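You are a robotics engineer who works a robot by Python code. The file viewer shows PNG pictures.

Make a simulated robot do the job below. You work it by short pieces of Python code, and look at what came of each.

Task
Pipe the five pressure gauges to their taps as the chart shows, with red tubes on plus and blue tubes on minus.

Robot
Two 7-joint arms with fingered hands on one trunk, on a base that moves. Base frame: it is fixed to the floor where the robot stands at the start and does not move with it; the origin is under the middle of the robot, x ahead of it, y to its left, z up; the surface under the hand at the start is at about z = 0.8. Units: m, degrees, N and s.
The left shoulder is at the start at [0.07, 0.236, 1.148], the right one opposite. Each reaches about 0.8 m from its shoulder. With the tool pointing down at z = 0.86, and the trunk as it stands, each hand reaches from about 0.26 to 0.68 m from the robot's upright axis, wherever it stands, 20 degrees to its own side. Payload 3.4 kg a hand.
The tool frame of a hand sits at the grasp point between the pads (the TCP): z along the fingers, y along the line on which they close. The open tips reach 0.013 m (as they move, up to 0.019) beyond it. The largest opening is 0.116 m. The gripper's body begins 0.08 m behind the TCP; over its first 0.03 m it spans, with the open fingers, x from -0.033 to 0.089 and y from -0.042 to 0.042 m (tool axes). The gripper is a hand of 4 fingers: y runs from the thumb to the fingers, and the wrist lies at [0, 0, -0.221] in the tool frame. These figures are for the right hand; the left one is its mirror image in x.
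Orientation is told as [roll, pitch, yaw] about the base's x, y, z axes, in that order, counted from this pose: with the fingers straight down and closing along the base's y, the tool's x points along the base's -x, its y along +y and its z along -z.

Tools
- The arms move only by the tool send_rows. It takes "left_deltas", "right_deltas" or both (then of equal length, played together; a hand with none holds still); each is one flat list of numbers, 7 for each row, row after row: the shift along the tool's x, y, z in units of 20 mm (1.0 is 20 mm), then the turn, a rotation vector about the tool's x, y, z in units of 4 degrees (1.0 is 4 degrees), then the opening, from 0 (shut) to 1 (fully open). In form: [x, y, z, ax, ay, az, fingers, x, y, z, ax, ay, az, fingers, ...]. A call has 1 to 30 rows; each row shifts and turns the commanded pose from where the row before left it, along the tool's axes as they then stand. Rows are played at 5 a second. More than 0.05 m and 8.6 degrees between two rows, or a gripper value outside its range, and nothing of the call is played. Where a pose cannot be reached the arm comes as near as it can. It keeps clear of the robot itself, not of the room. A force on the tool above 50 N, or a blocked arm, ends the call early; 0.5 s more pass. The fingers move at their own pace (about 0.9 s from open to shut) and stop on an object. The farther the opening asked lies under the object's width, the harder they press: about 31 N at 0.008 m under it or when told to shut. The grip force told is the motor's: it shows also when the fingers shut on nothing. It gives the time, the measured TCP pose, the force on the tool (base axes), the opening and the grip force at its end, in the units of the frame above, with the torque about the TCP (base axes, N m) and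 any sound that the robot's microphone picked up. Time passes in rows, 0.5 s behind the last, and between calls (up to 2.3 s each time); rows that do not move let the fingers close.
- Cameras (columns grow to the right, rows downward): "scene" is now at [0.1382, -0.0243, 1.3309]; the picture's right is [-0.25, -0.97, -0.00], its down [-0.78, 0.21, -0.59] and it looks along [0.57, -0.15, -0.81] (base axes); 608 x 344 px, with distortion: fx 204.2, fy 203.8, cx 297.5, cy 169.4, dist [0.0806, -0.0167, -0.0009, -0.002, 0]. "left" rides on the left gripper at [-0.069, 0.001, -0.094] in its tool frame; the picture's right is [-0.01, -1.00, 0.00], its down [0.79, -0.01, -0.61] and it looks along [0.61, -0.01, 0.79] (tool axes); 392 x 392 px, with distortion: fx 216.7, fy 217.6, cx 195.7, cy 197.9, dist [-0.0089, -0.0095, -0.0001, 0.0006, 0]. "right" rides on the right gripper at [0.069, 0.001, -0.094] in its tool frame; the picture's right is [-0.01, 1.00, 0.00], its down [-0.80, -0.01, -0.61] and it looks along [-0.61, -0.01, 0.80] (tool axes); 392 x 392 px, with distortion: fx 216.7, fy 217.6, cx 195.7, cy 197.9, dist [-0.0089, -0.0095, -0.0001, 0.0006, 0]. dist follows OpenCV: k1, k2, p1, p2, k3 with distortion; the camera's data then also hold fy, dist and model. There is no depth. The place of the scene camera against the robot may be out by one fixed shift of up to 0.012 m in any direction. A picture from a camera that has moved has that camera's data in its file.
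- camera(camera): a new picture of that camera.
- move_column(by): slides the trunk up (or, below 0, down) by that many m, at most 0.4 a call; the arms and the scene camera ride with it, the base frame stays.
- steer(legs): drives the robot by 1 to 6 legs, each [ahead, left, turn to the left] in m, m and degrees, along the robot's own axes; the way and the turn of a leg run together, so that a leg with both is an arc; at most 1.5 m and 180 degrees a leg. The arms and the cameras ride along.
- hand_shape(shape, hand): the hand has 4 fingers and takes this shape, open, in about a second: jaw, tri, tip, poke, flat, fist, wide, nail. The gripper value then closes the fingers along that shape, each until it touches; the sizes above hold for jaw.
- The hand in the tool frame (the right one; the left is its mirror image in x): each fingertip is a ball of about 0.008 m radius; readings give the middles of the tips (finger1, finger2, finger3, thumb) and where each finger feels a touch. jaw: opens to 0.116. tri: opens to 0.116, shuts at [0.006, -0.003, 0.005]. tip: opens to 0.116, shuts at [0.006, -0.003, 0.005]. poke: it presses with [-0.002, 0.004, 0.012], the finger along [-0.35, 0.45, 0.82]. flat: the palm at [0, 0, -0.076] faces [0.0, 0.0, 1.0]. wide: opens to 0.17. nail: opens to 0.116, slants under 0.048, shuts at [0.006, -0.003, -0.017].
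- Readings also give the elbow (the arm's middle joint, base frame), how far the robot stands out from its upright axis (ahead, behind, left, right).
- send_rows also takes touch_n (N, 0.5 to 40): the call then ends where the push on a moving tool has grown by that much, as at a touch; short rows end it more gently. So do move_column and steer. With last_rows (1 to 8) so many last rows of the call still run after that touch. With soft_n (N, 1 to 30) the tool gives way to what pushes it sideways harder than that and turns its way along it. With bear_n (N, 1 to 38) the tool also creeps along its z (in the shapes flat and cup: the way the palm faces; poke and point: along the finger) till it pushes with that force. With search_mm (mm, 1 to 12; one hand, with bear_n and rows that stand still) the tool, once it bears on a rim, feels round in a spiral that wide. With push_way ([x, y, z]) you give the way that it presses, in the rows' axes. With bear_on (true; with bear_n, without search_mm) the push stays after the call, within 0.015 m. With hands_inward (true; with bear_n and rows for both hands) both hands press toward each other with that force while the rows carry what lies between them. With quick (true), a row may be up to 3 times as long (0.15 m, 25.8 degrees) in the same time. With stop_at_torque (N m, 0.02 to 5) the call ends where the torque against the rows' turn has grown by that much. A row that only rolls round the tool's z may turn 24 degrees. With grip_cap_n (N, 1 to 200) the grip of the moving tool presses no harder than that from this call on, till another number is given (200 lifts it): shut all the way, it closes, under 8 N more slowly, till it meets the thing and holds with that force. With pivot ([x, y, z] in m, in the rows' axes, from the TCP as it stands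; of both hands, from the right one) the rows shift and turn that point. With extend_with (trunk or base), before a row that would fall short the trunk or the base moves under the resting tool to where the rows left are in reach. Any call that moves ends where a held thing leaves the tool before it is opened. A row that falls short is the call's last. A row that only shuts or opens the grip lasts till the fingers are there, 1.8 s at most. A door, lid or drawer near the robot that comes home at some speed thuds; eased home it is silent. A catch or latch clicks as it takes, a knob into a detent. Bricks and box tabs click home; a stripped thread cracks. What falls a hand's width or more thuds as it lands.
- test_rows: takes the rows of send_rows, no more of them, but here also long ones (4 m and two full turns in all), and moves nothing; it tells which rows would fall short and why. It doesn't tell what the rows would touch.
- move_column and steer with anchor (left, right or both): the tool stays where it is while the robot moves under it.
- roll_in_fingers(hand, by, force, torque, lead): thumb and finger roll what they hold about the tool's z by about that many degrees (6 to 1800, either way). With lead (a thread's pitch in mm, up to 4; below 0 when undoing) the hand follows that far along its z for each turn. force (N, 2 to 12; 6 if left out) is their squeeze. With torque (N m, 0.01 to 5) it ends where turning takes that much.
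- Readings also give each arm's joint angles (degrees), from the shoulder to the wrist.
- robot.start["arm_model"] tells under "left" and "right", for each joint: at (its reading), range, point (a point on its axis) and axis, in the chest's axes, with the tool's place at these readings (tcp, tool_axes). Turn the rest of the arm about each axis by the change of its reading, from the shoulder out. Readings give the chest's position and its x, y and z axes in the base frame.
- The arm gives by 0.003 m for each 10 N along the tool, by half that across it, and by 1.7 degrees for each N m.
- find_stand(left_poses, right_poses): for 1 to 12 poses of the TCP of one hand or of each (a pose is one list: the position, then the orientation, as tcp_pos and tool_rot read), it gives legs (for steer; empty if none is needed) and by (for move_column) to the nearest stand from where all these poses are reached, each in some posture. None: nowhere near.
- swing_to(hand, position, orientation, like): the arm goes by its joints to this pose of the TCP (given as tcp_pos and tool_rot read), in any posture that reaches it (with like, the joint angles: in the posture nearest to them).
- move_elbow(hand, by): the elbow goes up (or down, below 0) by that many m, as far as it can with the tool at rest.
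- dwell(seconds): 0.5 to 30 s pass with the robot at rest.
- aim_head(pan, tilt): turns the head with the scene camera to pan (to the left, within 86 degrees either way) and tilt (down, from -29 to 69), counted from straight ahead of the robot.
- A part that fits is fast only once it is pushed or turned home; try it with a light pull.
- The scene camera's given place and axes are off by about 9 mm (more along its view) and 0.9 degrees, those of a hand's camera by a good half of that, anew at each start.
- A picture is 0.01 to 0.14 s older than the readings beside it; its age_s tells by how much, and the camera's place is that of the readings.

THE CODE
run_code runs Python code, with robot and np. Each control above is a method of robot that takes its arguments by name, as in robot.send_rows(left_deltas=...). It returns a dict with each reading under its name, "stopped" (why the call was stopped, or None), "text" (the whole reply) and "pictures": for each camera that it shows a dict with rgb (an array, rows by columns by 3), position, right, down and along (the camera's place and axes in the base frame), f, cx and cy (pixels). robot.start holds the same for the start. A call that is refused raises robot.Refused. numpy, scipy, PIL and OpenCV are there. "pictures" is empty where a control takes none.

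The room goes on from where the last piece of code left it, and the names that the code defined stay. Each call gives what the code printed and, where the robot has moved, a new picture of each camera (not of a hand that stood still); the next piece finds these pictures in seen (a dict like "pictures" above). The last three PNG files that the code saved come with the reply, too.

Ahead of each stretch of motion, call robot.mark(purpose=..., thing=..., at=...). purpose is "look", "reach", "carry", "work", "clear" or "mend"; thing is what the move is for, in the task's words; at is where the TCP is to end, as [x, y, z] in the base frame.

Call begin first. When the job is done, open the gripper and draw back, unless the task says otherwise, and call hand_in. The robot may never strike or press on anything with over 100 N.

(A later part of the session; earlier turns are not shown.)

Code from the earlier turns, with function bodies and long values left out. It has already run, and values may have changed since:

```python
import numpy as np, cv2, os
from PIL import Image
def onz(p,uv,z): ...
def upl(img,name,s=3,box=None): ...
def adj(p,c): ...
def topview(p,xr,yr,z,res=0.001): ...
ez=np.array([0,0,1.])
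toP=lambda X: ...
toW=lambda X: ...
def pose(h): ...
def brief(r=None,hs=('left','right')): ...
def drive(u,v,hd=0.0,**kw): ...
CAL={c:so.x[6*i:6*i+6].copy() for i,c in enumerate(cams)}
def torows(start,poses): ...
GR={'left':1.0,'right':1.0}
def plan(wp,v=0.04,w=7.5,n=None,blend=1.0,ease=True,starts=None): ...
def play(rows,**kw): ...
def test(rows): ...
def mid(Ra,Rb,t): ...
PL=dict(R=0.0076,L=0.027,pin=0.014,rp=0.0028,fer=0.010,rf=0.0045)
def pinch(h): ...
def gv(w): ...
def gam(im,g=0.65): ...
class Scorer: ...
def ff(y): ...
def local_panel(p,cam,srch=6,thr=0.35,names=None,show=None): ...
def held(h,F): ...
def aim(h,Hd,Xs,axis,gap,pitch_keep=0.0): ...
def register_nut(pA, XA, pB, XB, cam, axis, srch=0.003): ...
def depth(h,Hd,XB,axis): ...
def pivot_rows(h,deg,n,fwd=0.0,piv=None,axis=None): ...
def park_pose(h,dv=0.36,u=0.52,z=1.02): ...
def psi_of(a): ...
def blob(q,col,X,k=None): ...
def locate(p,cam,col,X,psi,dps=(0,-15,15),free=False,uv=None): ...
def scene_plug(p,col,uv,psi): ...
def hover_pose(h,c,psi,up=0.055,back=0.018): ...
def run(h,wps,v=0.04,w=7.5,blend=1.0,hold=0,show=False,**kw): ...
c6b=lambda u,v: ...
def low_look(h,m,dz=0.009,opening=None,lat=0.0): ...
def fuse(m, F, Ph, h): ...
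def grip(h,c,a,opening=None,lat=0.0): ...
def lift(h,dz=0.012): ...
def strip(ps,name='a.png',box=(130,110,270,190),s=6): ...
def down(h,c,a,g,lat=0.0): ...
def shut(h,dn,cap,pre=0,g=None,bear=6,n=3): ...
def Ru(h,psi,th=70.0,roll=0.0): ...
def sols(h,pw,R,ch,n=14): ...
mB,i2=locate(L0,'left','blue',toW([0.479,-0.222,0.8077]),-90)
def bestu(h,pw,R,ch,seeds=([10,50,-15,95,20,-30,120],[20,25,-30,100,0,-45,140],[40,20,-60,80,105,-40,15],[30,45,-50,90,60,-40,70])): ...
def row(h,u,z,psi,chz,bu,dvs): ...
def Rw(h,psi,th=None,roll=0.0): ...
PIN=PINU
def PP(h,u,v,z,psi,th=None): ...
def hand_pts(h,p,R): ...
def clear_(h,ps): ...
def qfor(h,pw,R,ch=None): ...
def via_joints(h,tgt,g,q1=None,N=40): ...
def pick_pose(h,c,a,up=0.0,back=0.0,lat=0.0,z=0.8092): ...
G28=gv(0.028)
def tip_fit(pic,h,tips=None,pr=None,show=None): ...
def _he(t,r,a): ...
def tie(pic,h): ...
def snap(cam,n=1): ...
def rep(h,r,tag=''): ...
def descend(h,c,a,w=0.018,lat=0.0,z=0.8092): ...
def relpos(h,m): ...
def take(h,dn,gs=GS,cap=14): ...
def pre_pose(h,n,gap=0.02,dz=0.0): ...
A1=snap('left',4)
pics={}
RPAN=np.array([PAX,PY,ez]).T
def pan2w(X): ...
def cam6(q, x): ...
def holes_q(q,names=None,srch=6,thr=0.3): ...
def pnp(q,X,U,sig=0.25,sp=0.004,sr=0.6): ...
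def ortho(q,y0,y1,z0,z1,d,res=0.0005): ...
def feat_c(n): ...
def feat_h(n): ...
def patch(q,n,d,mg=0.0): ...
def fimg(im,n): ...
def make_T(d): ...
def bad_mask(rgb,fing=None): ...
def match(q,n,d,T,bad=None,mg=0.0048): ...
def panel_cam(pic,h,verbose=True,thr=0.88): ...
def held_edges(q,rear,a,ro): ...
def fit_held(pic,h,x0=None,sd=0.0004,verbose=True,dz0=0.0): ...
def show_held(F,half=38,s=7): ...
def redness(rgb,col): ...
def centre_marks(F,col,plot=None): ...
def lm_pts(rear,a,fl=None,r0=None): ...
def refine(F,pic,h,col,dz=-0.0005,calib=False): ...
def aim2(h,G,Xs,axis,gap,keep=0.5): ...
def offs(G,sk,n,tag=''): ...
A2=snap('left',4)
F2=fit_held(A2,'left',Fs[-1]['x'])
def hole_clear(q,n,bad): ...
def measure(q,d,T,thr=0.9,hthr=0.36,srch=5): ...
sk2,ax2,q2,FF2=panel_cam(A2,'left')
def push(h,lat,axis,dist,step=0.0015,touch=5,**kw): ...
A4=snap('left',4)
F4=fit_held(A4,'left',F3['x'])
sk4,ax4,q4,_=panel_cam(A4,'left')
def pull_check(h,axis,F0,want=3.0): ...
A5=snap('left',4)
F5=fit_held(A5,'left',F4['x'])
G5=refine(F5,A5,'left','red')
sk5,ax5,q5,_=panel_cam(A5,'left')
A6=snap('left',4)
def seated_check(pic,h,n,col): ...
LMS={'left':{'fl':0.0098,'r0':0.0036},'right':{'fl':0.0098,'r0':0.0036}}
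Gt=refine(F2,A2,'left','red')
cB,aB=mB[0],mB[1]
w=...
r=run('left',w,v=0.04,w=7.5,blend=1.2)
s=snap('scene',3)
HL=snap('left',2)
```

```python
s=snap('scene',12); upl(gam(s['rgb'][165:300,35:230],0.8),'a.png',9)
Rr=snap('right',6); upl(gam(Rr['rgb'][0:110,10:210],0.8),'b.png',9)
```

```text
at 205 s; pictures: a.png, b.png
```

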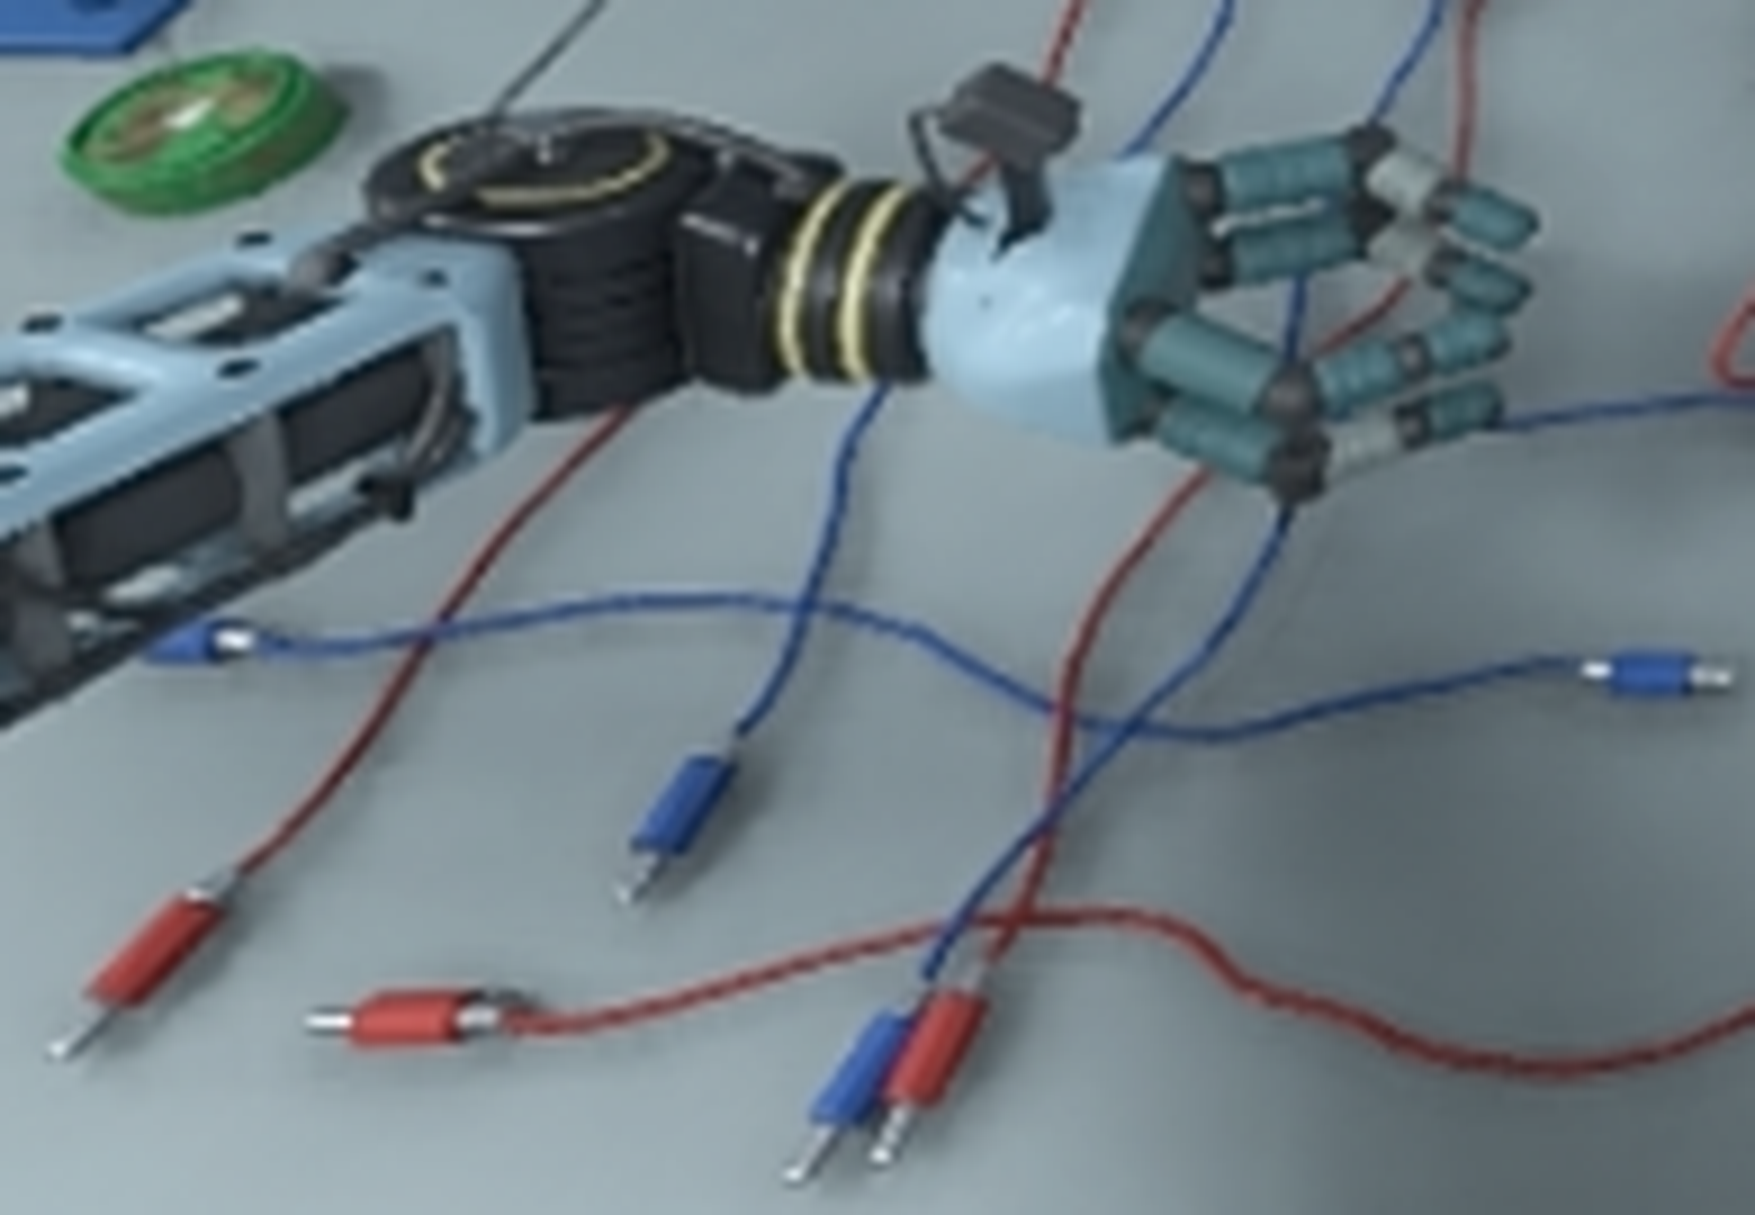

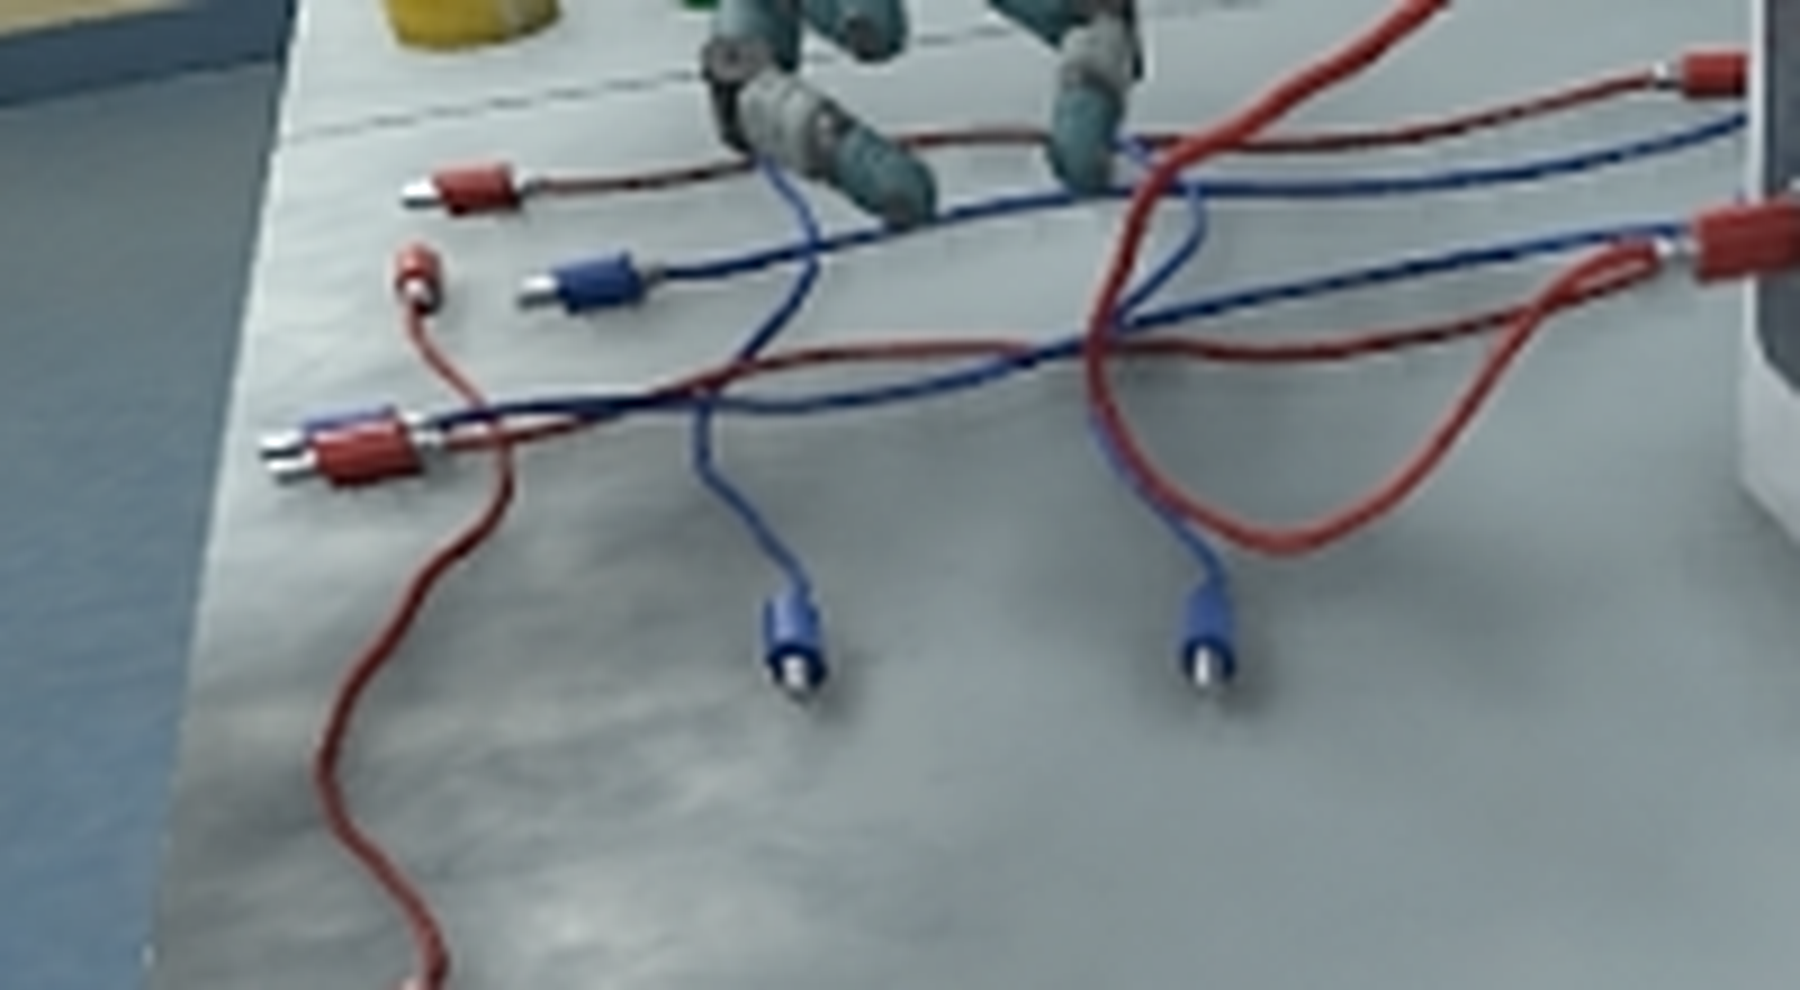

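```python
ims=[]; PLG={}
for nm,pic,h,col,X,psi in(('B2f',A1,'left','blue',(0.72,-0.005),-10),('R2f',A1,'left','red',(0.72,-0.03),-10),('R5',A1,'left','red',(0.793,-0.029),90),('B5',A1,'left','blue',(0.86,-0.085),90)):
    m,i=locate(pic,h,col,toW([*X,0.8077]),psi); PLG[nm]=m; ims.append(i)
q=pics['q']; 
Image.fromarray(np.hstack(ims)).save('a.png')
qq=dict(q); 
for nm,uv in(('B2f',(507,109)),('R2f',(548,120)),('B1f',(502,20)),('R1f',(398,24))): print(nm,toP(onz(q,np.array(uv)/3-0.33,0.8077)))
s=snap('scene',6); qs=adj(s,CAL['scene'])
im,xs,ys=topview(adj(A1,CAL['left']),(0.5,0.9),(-0.3,0.1),0.806,0.0005); Image.fromarray(gam(im)).save('b.png')
```

```text
plug [ 0.7106 -0.0053  0.8077] psi 10.6 el -0.0 roll -6.7 rms 0.09 fr 0.81 blob off 5 px
  plug [ 0.7148 -0.0294  0.8077] psi -1.1 el -0.0 roll -13.2 rms 0.09 fr 0.80 blob off 3 px
  plug [ 0.7905 -0.0335  0.8077] psi 91.6 el -0.0 roll 5.2 rms 0.18 fr 0.81 blob off 2 px
  plug [ 0.8398 -0.0851  0.8077] psi 90.4 el -0.0 roll -1.1 rms 0.09 fr 0.79 blob off 8 px
B2f [ 0.7121 -0.0078  0.8077]
R2f [ 0.7181 -0.0313  0.8077]
B1f [0.789  0.0882 0.8077]
R1f [0.7424 0.129  0.8077]
at 205 s; pictures: a.png, b.png
```

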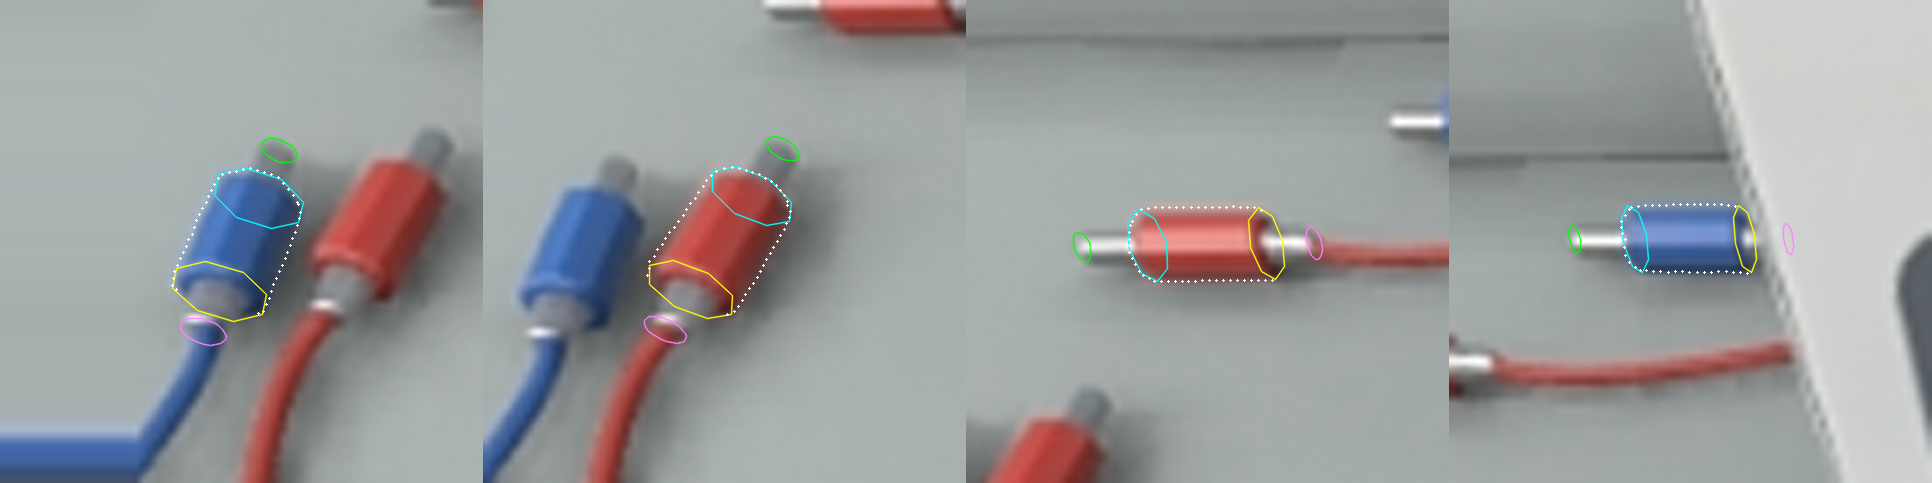

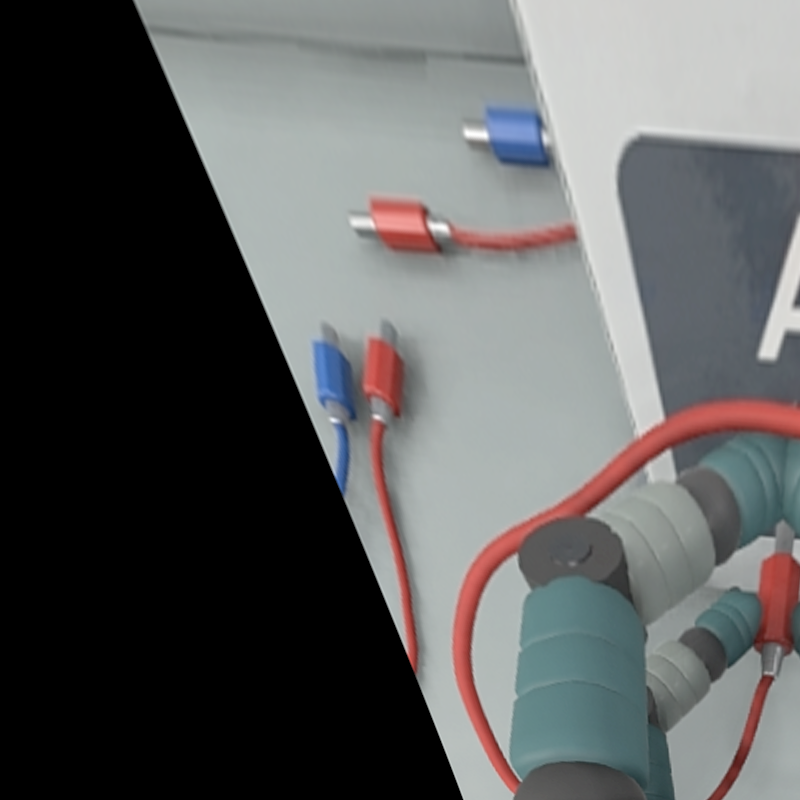

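```python
cB,aB=PLG['B2f'][0],PLG['B2f'][1]
robot.mark(purpose='reach',thing='top blue tube, far plug',at=[float(x) for x in pick_pose('left',cB,aB)[0]])
w=[(*PP('left',0.57,-0.04,0.885,-15),G28),(*pick_pose('left',cB,aB,0.024,0.03),G28)]
r=run('left',w,v=0.04,w=7.5,blend=1.2,show=True); brief(r,['left'])
H1=snap('left',3); m,i1=locate(H1,'left','blue',cB,psi_of(aB),dps=(0,-8,8)); mr,i2=locate(H1,'left','red',PLG['R2f'][0],0,dps=(0,-8,8)); Image.fromarray(np.hstack([i1,i2])).save('a.png')
```

```text
0 [ 0.457 -0.129  0.897] [ 44.  66. -68.  72. -21.  68. 160.] e 0.000 0.0 wr [0.42 0.08 0.97] el [0.14 0.07 1.1 ]
    4 [ 0.504 -0.093  0.9  ] [ 42.  74. -72.  83.  -3.  41. 156.] e 0.000 0.0 wr [0.38 0.08 0.97] el [0.11 0.09 1.12]
    8 [ 0.554 -0.054  0.903] [ 30.  75. -59.  93.  38.  11. 123.] e 0.000 0.0 wr [0.36 0.03 0.97] el [0.1  0.09 1.12]
    12 [ 0.646 -0.02   0.868] [ 15.  23.  -2.  76.  23. -20.  89.] e 0.000 0.0 wr [ 0.44 -0.03  0.94] el [ 0.13 -0.06  0.95]
    14 [ 0.678 -0.012  0.853] [ 24.  10.   8.  63.   8. -17.  88.] e 0.000 0.0 wr [ 0.47 -0.05  0.92] el [ 0.17 -0.11  0.96]
t 208.1 stopped: None {"left joints allow a turn about the tool's z of": [360.0, -230.0]}
  left P [ 0.6773 -0.0129  0.8553] rotP [ -0.7 -72.1  11. ] F [0.6 0.2 0. ] w 0.0276 gf 0.0 q [ 24.  24. -12.  65. -10. -17. 129.]
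  chest [-0.0292 -0.4022  1.1921] hdg -0.37
  plug [ 0.7104 -0.0035  0.8076] psi 10.9 el -0.1 roll 8.6 rms 0.10 fr 0.84 blob off 2 px
  plug [ 0.7143 -0.028   0.8077] psi 0.2 el -0.0 roll 9.2 rms 0.06 fr 0.74 blob off 3 px
at 208 s; pictures: scene, left, a.png
```

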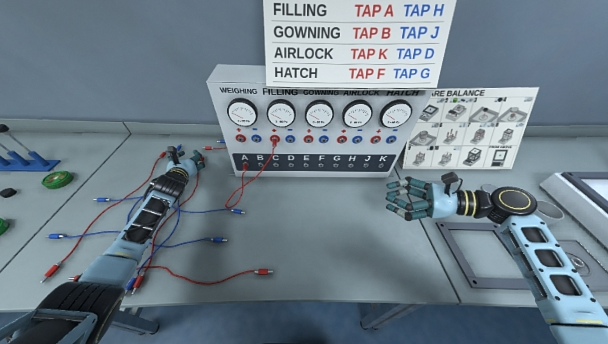

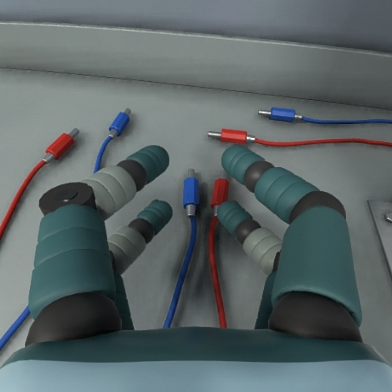

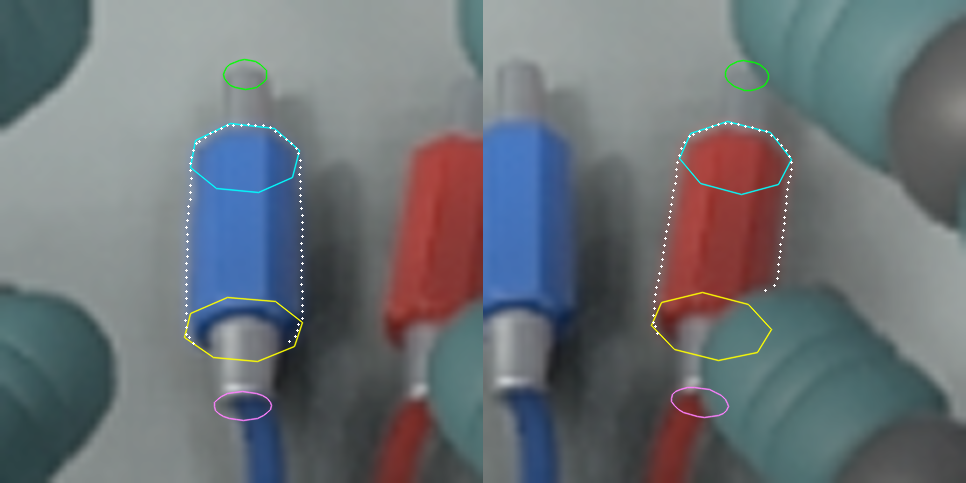

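```python
g8=gv(0.008)
w=[(*pick_pose('left',m[0],m[1],0.016,0.018,lat=0.002),g8),(*pick_pose('left',m[0],m[1],0.0028,0.0155,lat=0.002),g8)]
r=run('left',w,v=0.012,w=5,blend=0.5); rep('left',r); Pa=snap('left',1)
r=play({'left':np.array([[0]*6+[gv(x)] for x in(0.02,0.034,0.048,0.06)])}); rep('left',r); Pb=snap('left',2)
strip([Pa,Pb],box=(110,130,290,290),s=5)
```

```text
pinch [ 0.6901 -0.0069  0.8119] F [-0.2 -0.3  0.3] gf 0.0 w 0.0082 tips [[-0.0192, 0.0118, 0.0036], [0.0194, 0.0121, 0.0048], [0.0185, -0.012, 0.0041], [-0.0189, -0.0125, 0.0058]] touch None None None
   pinch [ 0.69   -0.0066  0.8119] F [-0.3  0.6  1.1] gf 0.0 w 0.0588 tips [[-0.0191, 0.0389, 0.0044], [0.0192, 0.0369, 0.0045], [0.0188, -0.0386, 0.0035], [-0.0187, -0.037, 0.0052]] touch None None None
at 213 s; pictures: scene, left, a.png
```

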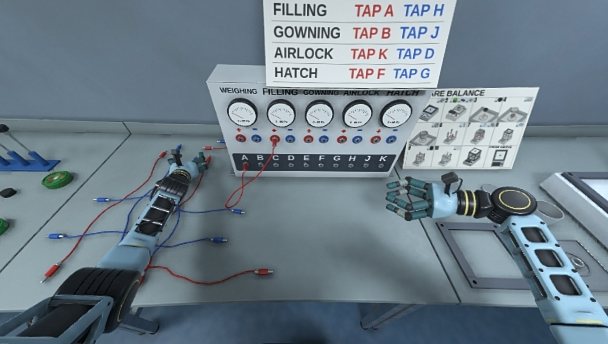

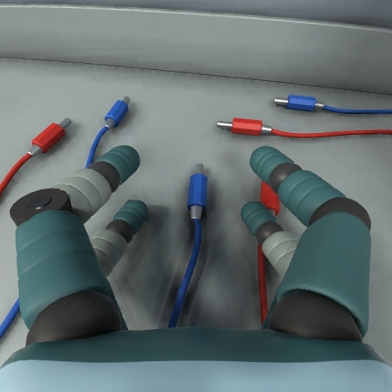

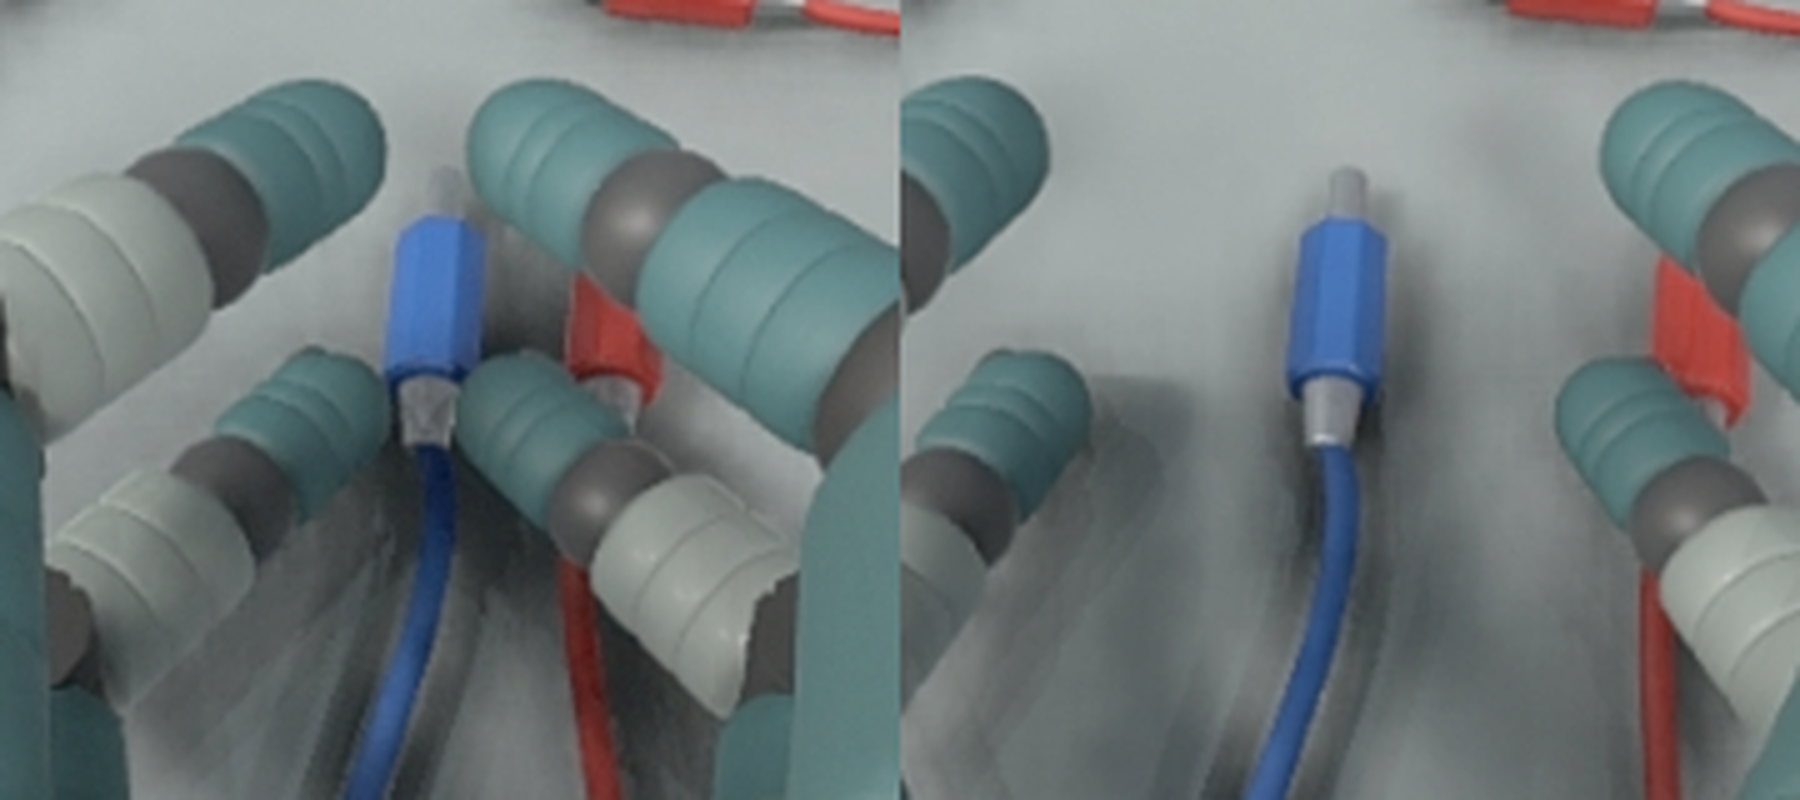

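```python
m,i1=locate(Pb,'left','blue',m[0],psi_of(m[1]),dps=(0,))
tp,Rg=pick_pose('left',m[0],m[1]); p,R=pose('left')
r=play({'left':torows((p,R),[(p+(tp-p)*[.2,.2,0],mid(R,Rg,.5),gv(0.036)),(p+(tp-p)*[.7,.7,.2],Rg,gv(0.02)),(tp,Rg,gv(0.0165))])})
dn=[float(v) for v in Rg.T@np.array([0,0,-1.])]
P1=snap('left',2); m1,i1=locate(P1,'left','blue',m[0],psi_of(m[1]),dps=(0,)); relpos('left',m1)
def take(h,dn,cap=14):
    g=GR[h]; r=play({h:np.array([[0]*6+[g]]*3+[[0]*7]*2)},bear_n=5,push_way=dn,grip_cap_n=cap); rep(h,r,'shut'); return r
def lift1(h):
    p,R=pose(h); r=play({h:torows((p,R),[(p+[0,0,0.005],R,0),(p+[0,0,0.014],R,0)])},grip_cap_n=22); rep(h,r,'lift'); return r
d=(pinch('left')-m1[0])@np.cross(ez,m1[1])
if abs(d)<0.0015:
    r=take('left',dn); P3=snap('left',2); r=lift1('left'); P4=snap('left',2); strip([P1,P3,P4],box=(135,130,255,260),s=5)
```

```text
plug [ 0.7094 -0.0046  0.8077] psi 7.0 el -0.2 roll 1.0 rms 0.22 fr 0.84 blob off 2 px
  plug [ 0.7101 -0.0056  0.8076] psi 19.5 el 0.0 roll -2.3 rms 0.50 fr 0.58 blob off 6 px
  pinch from rear: along 0.0071 lat 0.0034 up 0.0026  yaw off 12.3
at 214 s; pictures: scene, left
```

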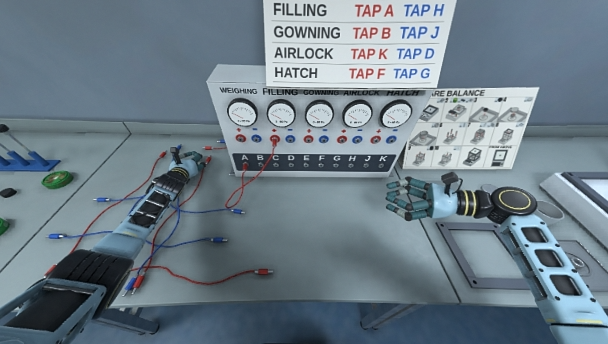

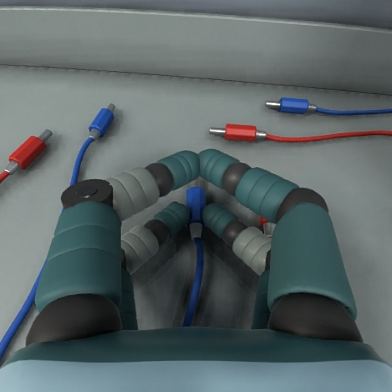

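```python
rep('left',r); print(r['text'][:1500])
P1b=snap('left',3); strip([P1,P1b],box=(110,130,290,290),s=5)
```

```text
pinch [ 0.7038 -0.0042  0.8102] F [0.9 0.1 0.1] gf 19.2 w 0.0193 tips [[-0.0192, 0.0089, 0.0009], [0.0194, 0.011, 0.0018], [0.0191, -0.0126, 0.0023], [-0.019, -0.0112, 0.0025]] touch [None, [0.0204, 0.0064, 0.0029], [0.02, -0.0073, 0.0036], None] None None
time_s: 213.8
left_tcp_pos: [0.7022, -0.0669, 0.8297]
left_tool_rot: [-1.3, -72.1, 3.3]
left_contact_force: [0.9, 0.0, 0.1]
left_wrist_torque: [0.0, -0.01, 0.01]
left_grip_width: 0.0193
left_finger_force: 19.2
left_shape: tip
left_fingertips: [[-0.0192, 0.0089, 0.0009], [0.0194, 0.011, 0.0018], [0.0191, -0.0126, 0.0023], [-0.019, -0.0112, 0.0025]]
left_touch: [-, [0.0204, 0.0064, 0.0029], [0.02, -0.0073, 0.0036], -]
left_joint angles: [35.1, 23.5, -19.6, 43.1, -6.0, -4.0, 128.4]
left_elbow: [0.2001, -0.0862, 0.9968]
right_tcp_pos: [0.3683, -0.7136, 0.9523]
right_tool_rot: [0.5, 71.9, -114.4]
right_contact_force: [-1.0, -0.3, 0.2]
right_wrist_torque: [-0.01, 0.02, 0.0]
right_grip_width: 0.0258
right_finger_force: 0.1
right_shape: tip
right_fingertips: [[0.019, 0.0208, 0.0052], [-0.019, 0.0214, 0.0032], [-0.019, -0.0213, 0.0051], [0.0184, -0.0212, 0.0059]]
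right_joint angles: [-2.4, 44.7, 9.9, 94.8, 114.3, -77.5, 12.5]
right_elbow: [-0.0215, -0.836, 0.9976]
left joints allow a turn about the tool's z of: [360.0, -230.0]
trunk travel left (down, up): [-0.698, 0.242]
robot x, y, heading: [-0.0655, -0.3986, -5.7]
stands out: [0.757, 0.263, 0.453, 0.526]
chest position: [-0.0649, -0.3979, 1.1921]
chest axes: [[0.9954, -0.0958, -0.0023], [0.0958, 0.9954, 0.0003], [0.0023, -0.0005, 1.0]]
head pan, tilt: [0.0, 46.0]
at 214 s; pictures: a.png
```

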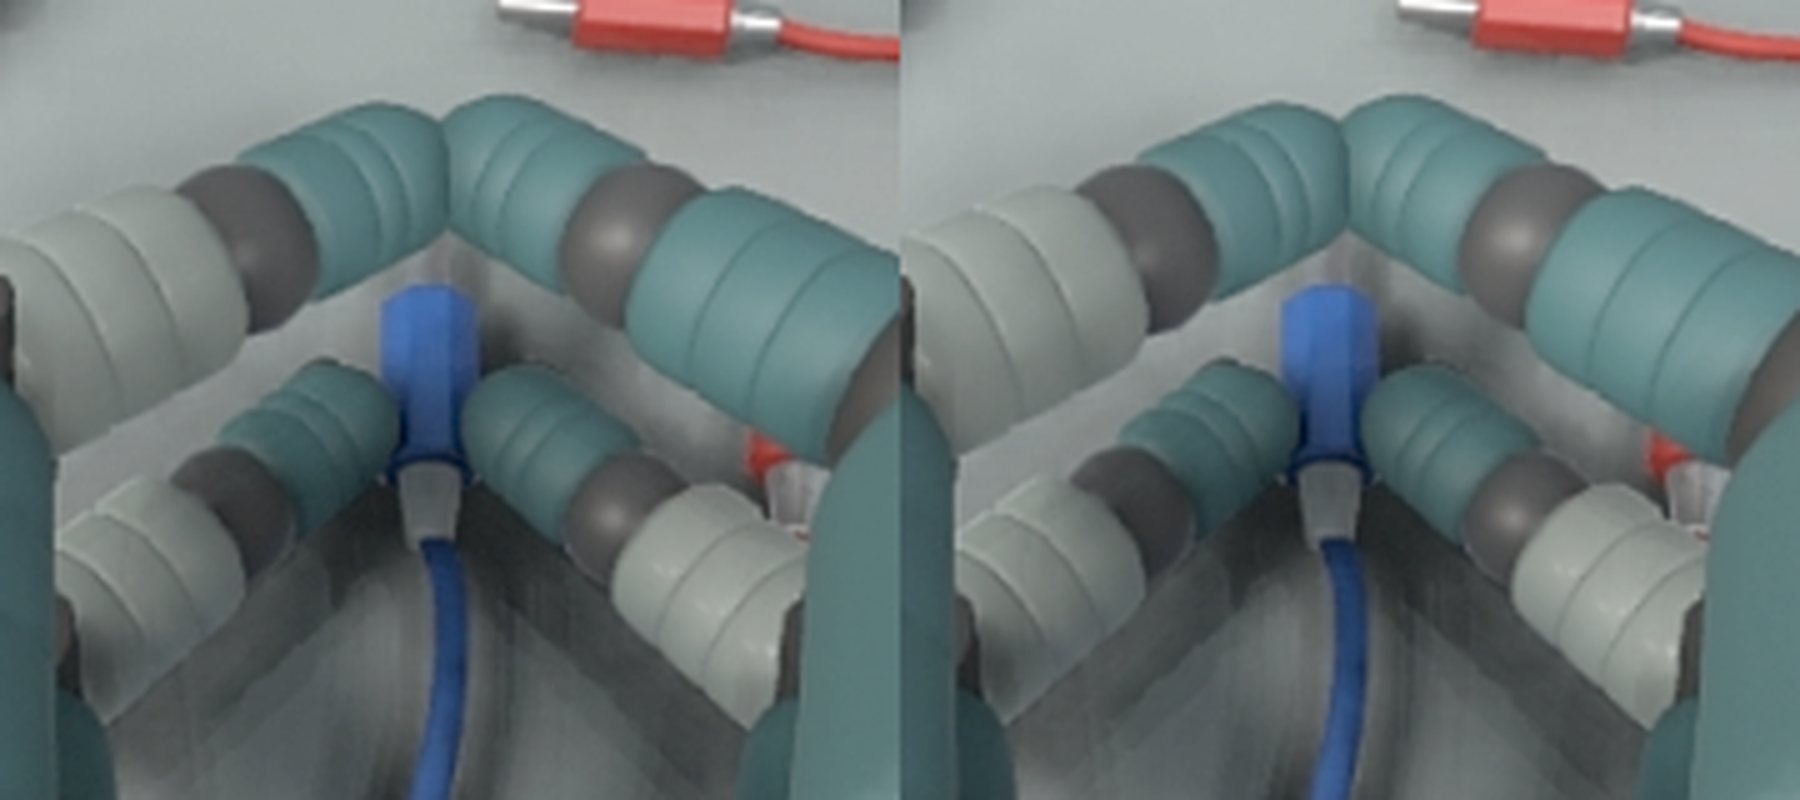

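```python
r=play({'left':np.array([[0]*6+[gv(0.024)]])}); rep('left',r)
P1=snap('left',2); m1,i1=locate(P1,'left','blue',m[0],psi_of(m[1]),dps=(0,)); relpos('left',m1)
Image.fromarray(i1).save('a.png')
```

```text
pinch [ 0.7038 -0.0044  0.81  ] F [-0.4  0.5  0. ] gf 0.1 w 0.0246 tips [[-0.0188, 0.018, 0.0041], [0.0199, 0.0209, 0.0052], [0.0193, -0.0207, 0.0057], [-0.0186, -0.0203, 0.0041]] touch None None None
  plug [ 0.7103 -0.0038  0.8077] psi 7.4 el -0.1 roll -0.3 rms 0.17 fr 0.78 blob off 4 px
  pinch from rear: along 0.0061 lat 0.0003 up 0.0023  yaw off 0.1
at 215 s; pictures: scene, left, a.png
```

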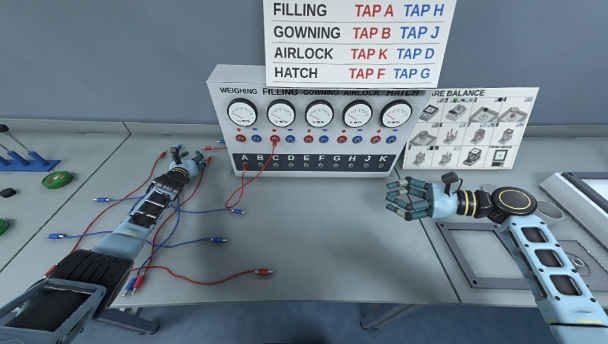

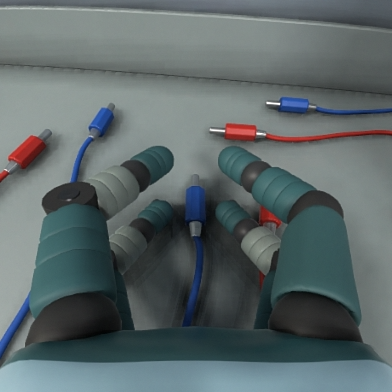

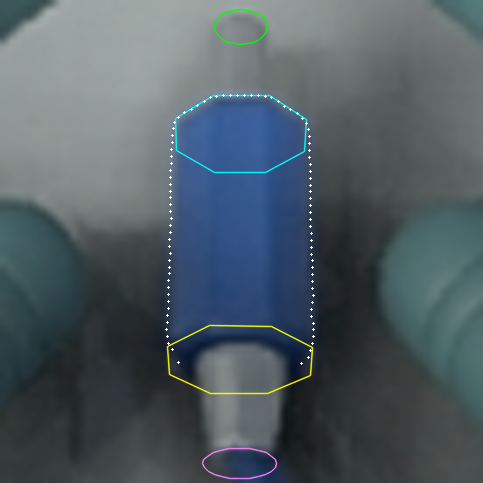

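```python
tp,Rg=pick_pose('left',m1[0],m1[1]); p,R=pose('left')
r=play({'left':torows((p,R),[(tp,R,gv(0.019))])}); rep('left',r)
if r['left_finger_force']<1:
    r=take('left',dn); P3=snap('left',2); r=lift1('left'); P4=snap('left',2); strip([P3,P4],box=(135,130,255,260),s=5)
    for p_ in(P3,P4): refine(fit_held(p_,'left'),p_,'left','blue')
```

```text
pinch [ 0.7046 -0.0056  0.8082] F [ 0.7 -0.1 -0.1] gf 0.1 w 0.0188 tips [[-0.0187, 0.0162, 0.0041], [0.0194, 0.0167, 0.0047], [0.019, -0.0166, 0.0041], [-0.0182, -0.0174, 0.0036]] touch None None None
  shut pinch [ 0.7048 -0.0039  0.8073] F [0.5 0.5 4.4] gf 14.0 w 0.0032 tips [[-0.019, 0.0035, 0.0043], [0.0187, 0.0123, 0.0053], [0.0183, -0.0107, 0.0037], [-0.0187, -0.0056, 0.0033]] touch [None, [0.0205, 0.0085, 0.0075], [0.019, -0.0045, 0.0041], None] None None
  lift pinch [ 0.7062 -0.0049  0.8198] F [-0.1 -0.   0.5] gf 21.6 w 0.0031 tips [[-0.019, 0.0035, 0.0043], [0.0183, 0.0125, 0.0048], [0.0189, -0.0094, 0.0033], [-0.0187, -0.0056, 0.0033]] touch [None, [0.0186, 0.007, 0.0051], [0.0194, -0.0068, 0.004], None] None None
  held: dr 0.0089 lat 0.0013 dz -0.0000 yaw 1.2 el 0.4 roll -0.3 tipT [0.0095 0.0018 0.0333] res [0.02, -0.09, 0.14, -0.21, -0.2, 0.05, 0.33, -0.1]
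  refined: dr 0.0084 el -1.0 tipT [0.0106 0.0019 0.0342] res [-0.    0.13 -0.05]
  held: dr 0.0089 lat 0.0010 dz -0.0000 yaw 1.4 el -0.2 roll -1.0 tipT [0.0098 0.0017 0.0334] res [-0.0, -0.09, 0.16, -0.01, -0.42, 0.04, 0.15, 0.15]
  refined: dr 0.0083 el -1.1 tipT [0.0106 0.0017 0.0342] res [-0.    0.19 -0.07]
at 219 s; pictures: scene, left, a.png
```

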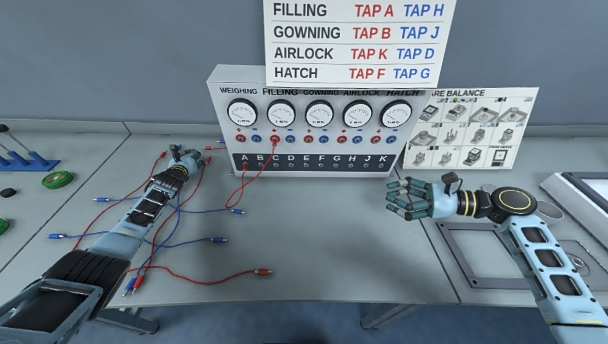

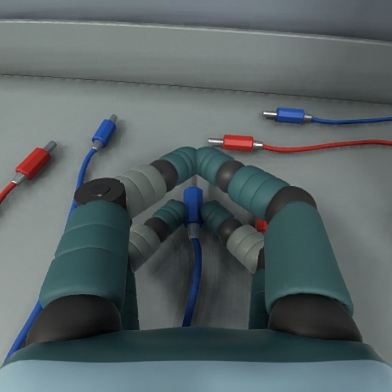

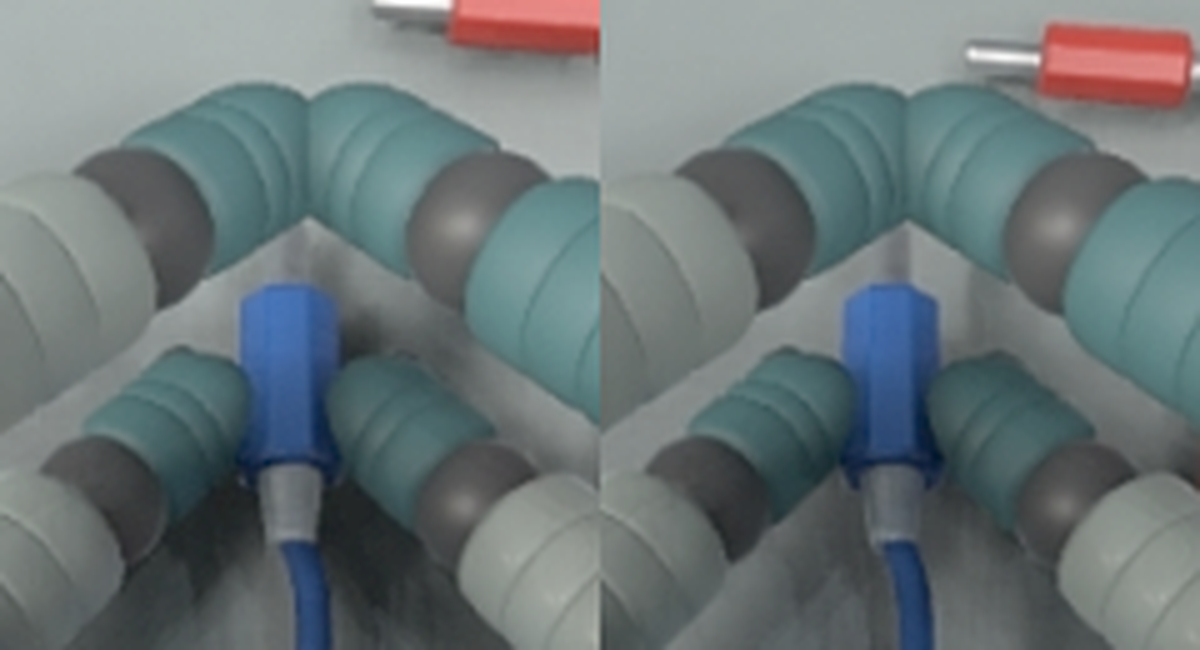

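```python
def both(wp,v=0.04,w=7.5,blend=1.2,**kw):
    rows,ps=plan(wp,v=v,w=w,blend=blend); t=test(rows)
    if 'every row' not in t['text']: print(t['text']); raise RuntimeError('not in reach')
    r=play(rows,**kw)
    if r['stopped']: brief(r); raise RuntimeError(r['stopped'])
    return r
robot.mark(purpose='carry',thing='blue tube to tap J',at=[float(x) for x in pre_pose('left','J',-0.014)[0]])
wL=[(*PP('left',0.66,-0.01,0.93,4),0),(*PP('left',0.53,-0.03,1.07,-20),0),(*PP('left',0.37,-0.12,1.14,-70),0)]
wR=[(*PP('right',0.40,-0.71,1.03,60),G28)]
r=both({'left':wL,'right':wR}); rep('left',r); brief(r)
s1=snap('scene',2)
r=drive(-0.04,-0.72); rep('left',r); brief(r)
s2=snap('scene',2); upl(np.vstack([s1['rgb'][60:344],s2['rgb'][60:344]]),'a.png',3)
```

```text
pinch [ 0.3689 -0.1172  1.1396] F [0.3 0.9 0.6] gf 21.7 w 0.0031 tips [[-0.019, 0.0035, 0.0043], [0.0183, 0.0125, 0.0048], [0.0189, -0.0094, 0.0033], [-0.0187, -0.0056, 0.0033]] touch [None, [0.0192, 0.0082, 0.0056], [0.0191, -0.0046, 0.0041], None] None None
t 223.5 stopped: None {'left_touch': [None, [0.0192, 0.0082, 0.0056], [0.0191, -0.0046, 0.0041], None], "left joints allow a turn about the tool's z of": [360.0, -30.0], "right joints allow a turn about the tool's z of": [160.0, -210.0]}
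  left P [ 0.3696 -0.1187  1.1591] rotP [ -1.  -71.8 -69.6] F [0.3 0.9 0.6] w 0.0031 gf 21.7 q [  8. 137. -34. 115.  32.  68. 151.]
  right P [ 0.4009 -0.7091  1.0503] rotP [  -0.9   71.9 -121.3] F [ 0.2 -0.1 -0.6] w 0.0272 gf 0.1 q [-16.  47.  33. 113. 116. -74.  31.]
  chest [-0.0301 -0.4009  1.1901] hdg -0.37
   pinch [ 0.3595 -0.4395  1.1412] F [-0.4 -0.5  0.3] gf 22.0 w 0.0031 tips [[-0.019, 0.0035, 0.0043], [0.0183, 0.0125, 0.0048], [0.0189, -0.0094, 0.0033], [-0.0187, -0.0056, 0.0033]] touch [None, [0.0189, 0.0078, 0.0042], [0.0189, -0.0052, 0.0033], None] None None
t 231.8 stopped: None {'left_touch': [None, [0.0189, 0.0078, 0.0042], [0.0189, -0.0052, 0.0033], None]}
  left P [ 0.3602 -0.4411  1.1607] rotP [ -1.  -71.8 -69.5] F [-0.4 -0.5  0.3] w 0.0031 gf 22.0 q [  8. 137. -34. 115.  32.  68. 151.]
  right P [ 0.3914 -1.032   1.0511] rotP [  -0.8   71.9 -121.3] F [0.9 0.6 0. ] w 0.0272 gf 0.1 q [-16.  47.  33. 113. 116. -74.  31.]
  chest [-0.0399 -0.7254  1.1919] hdg -0.27
at 232 s; pictures: scene, right, left, a.png
```

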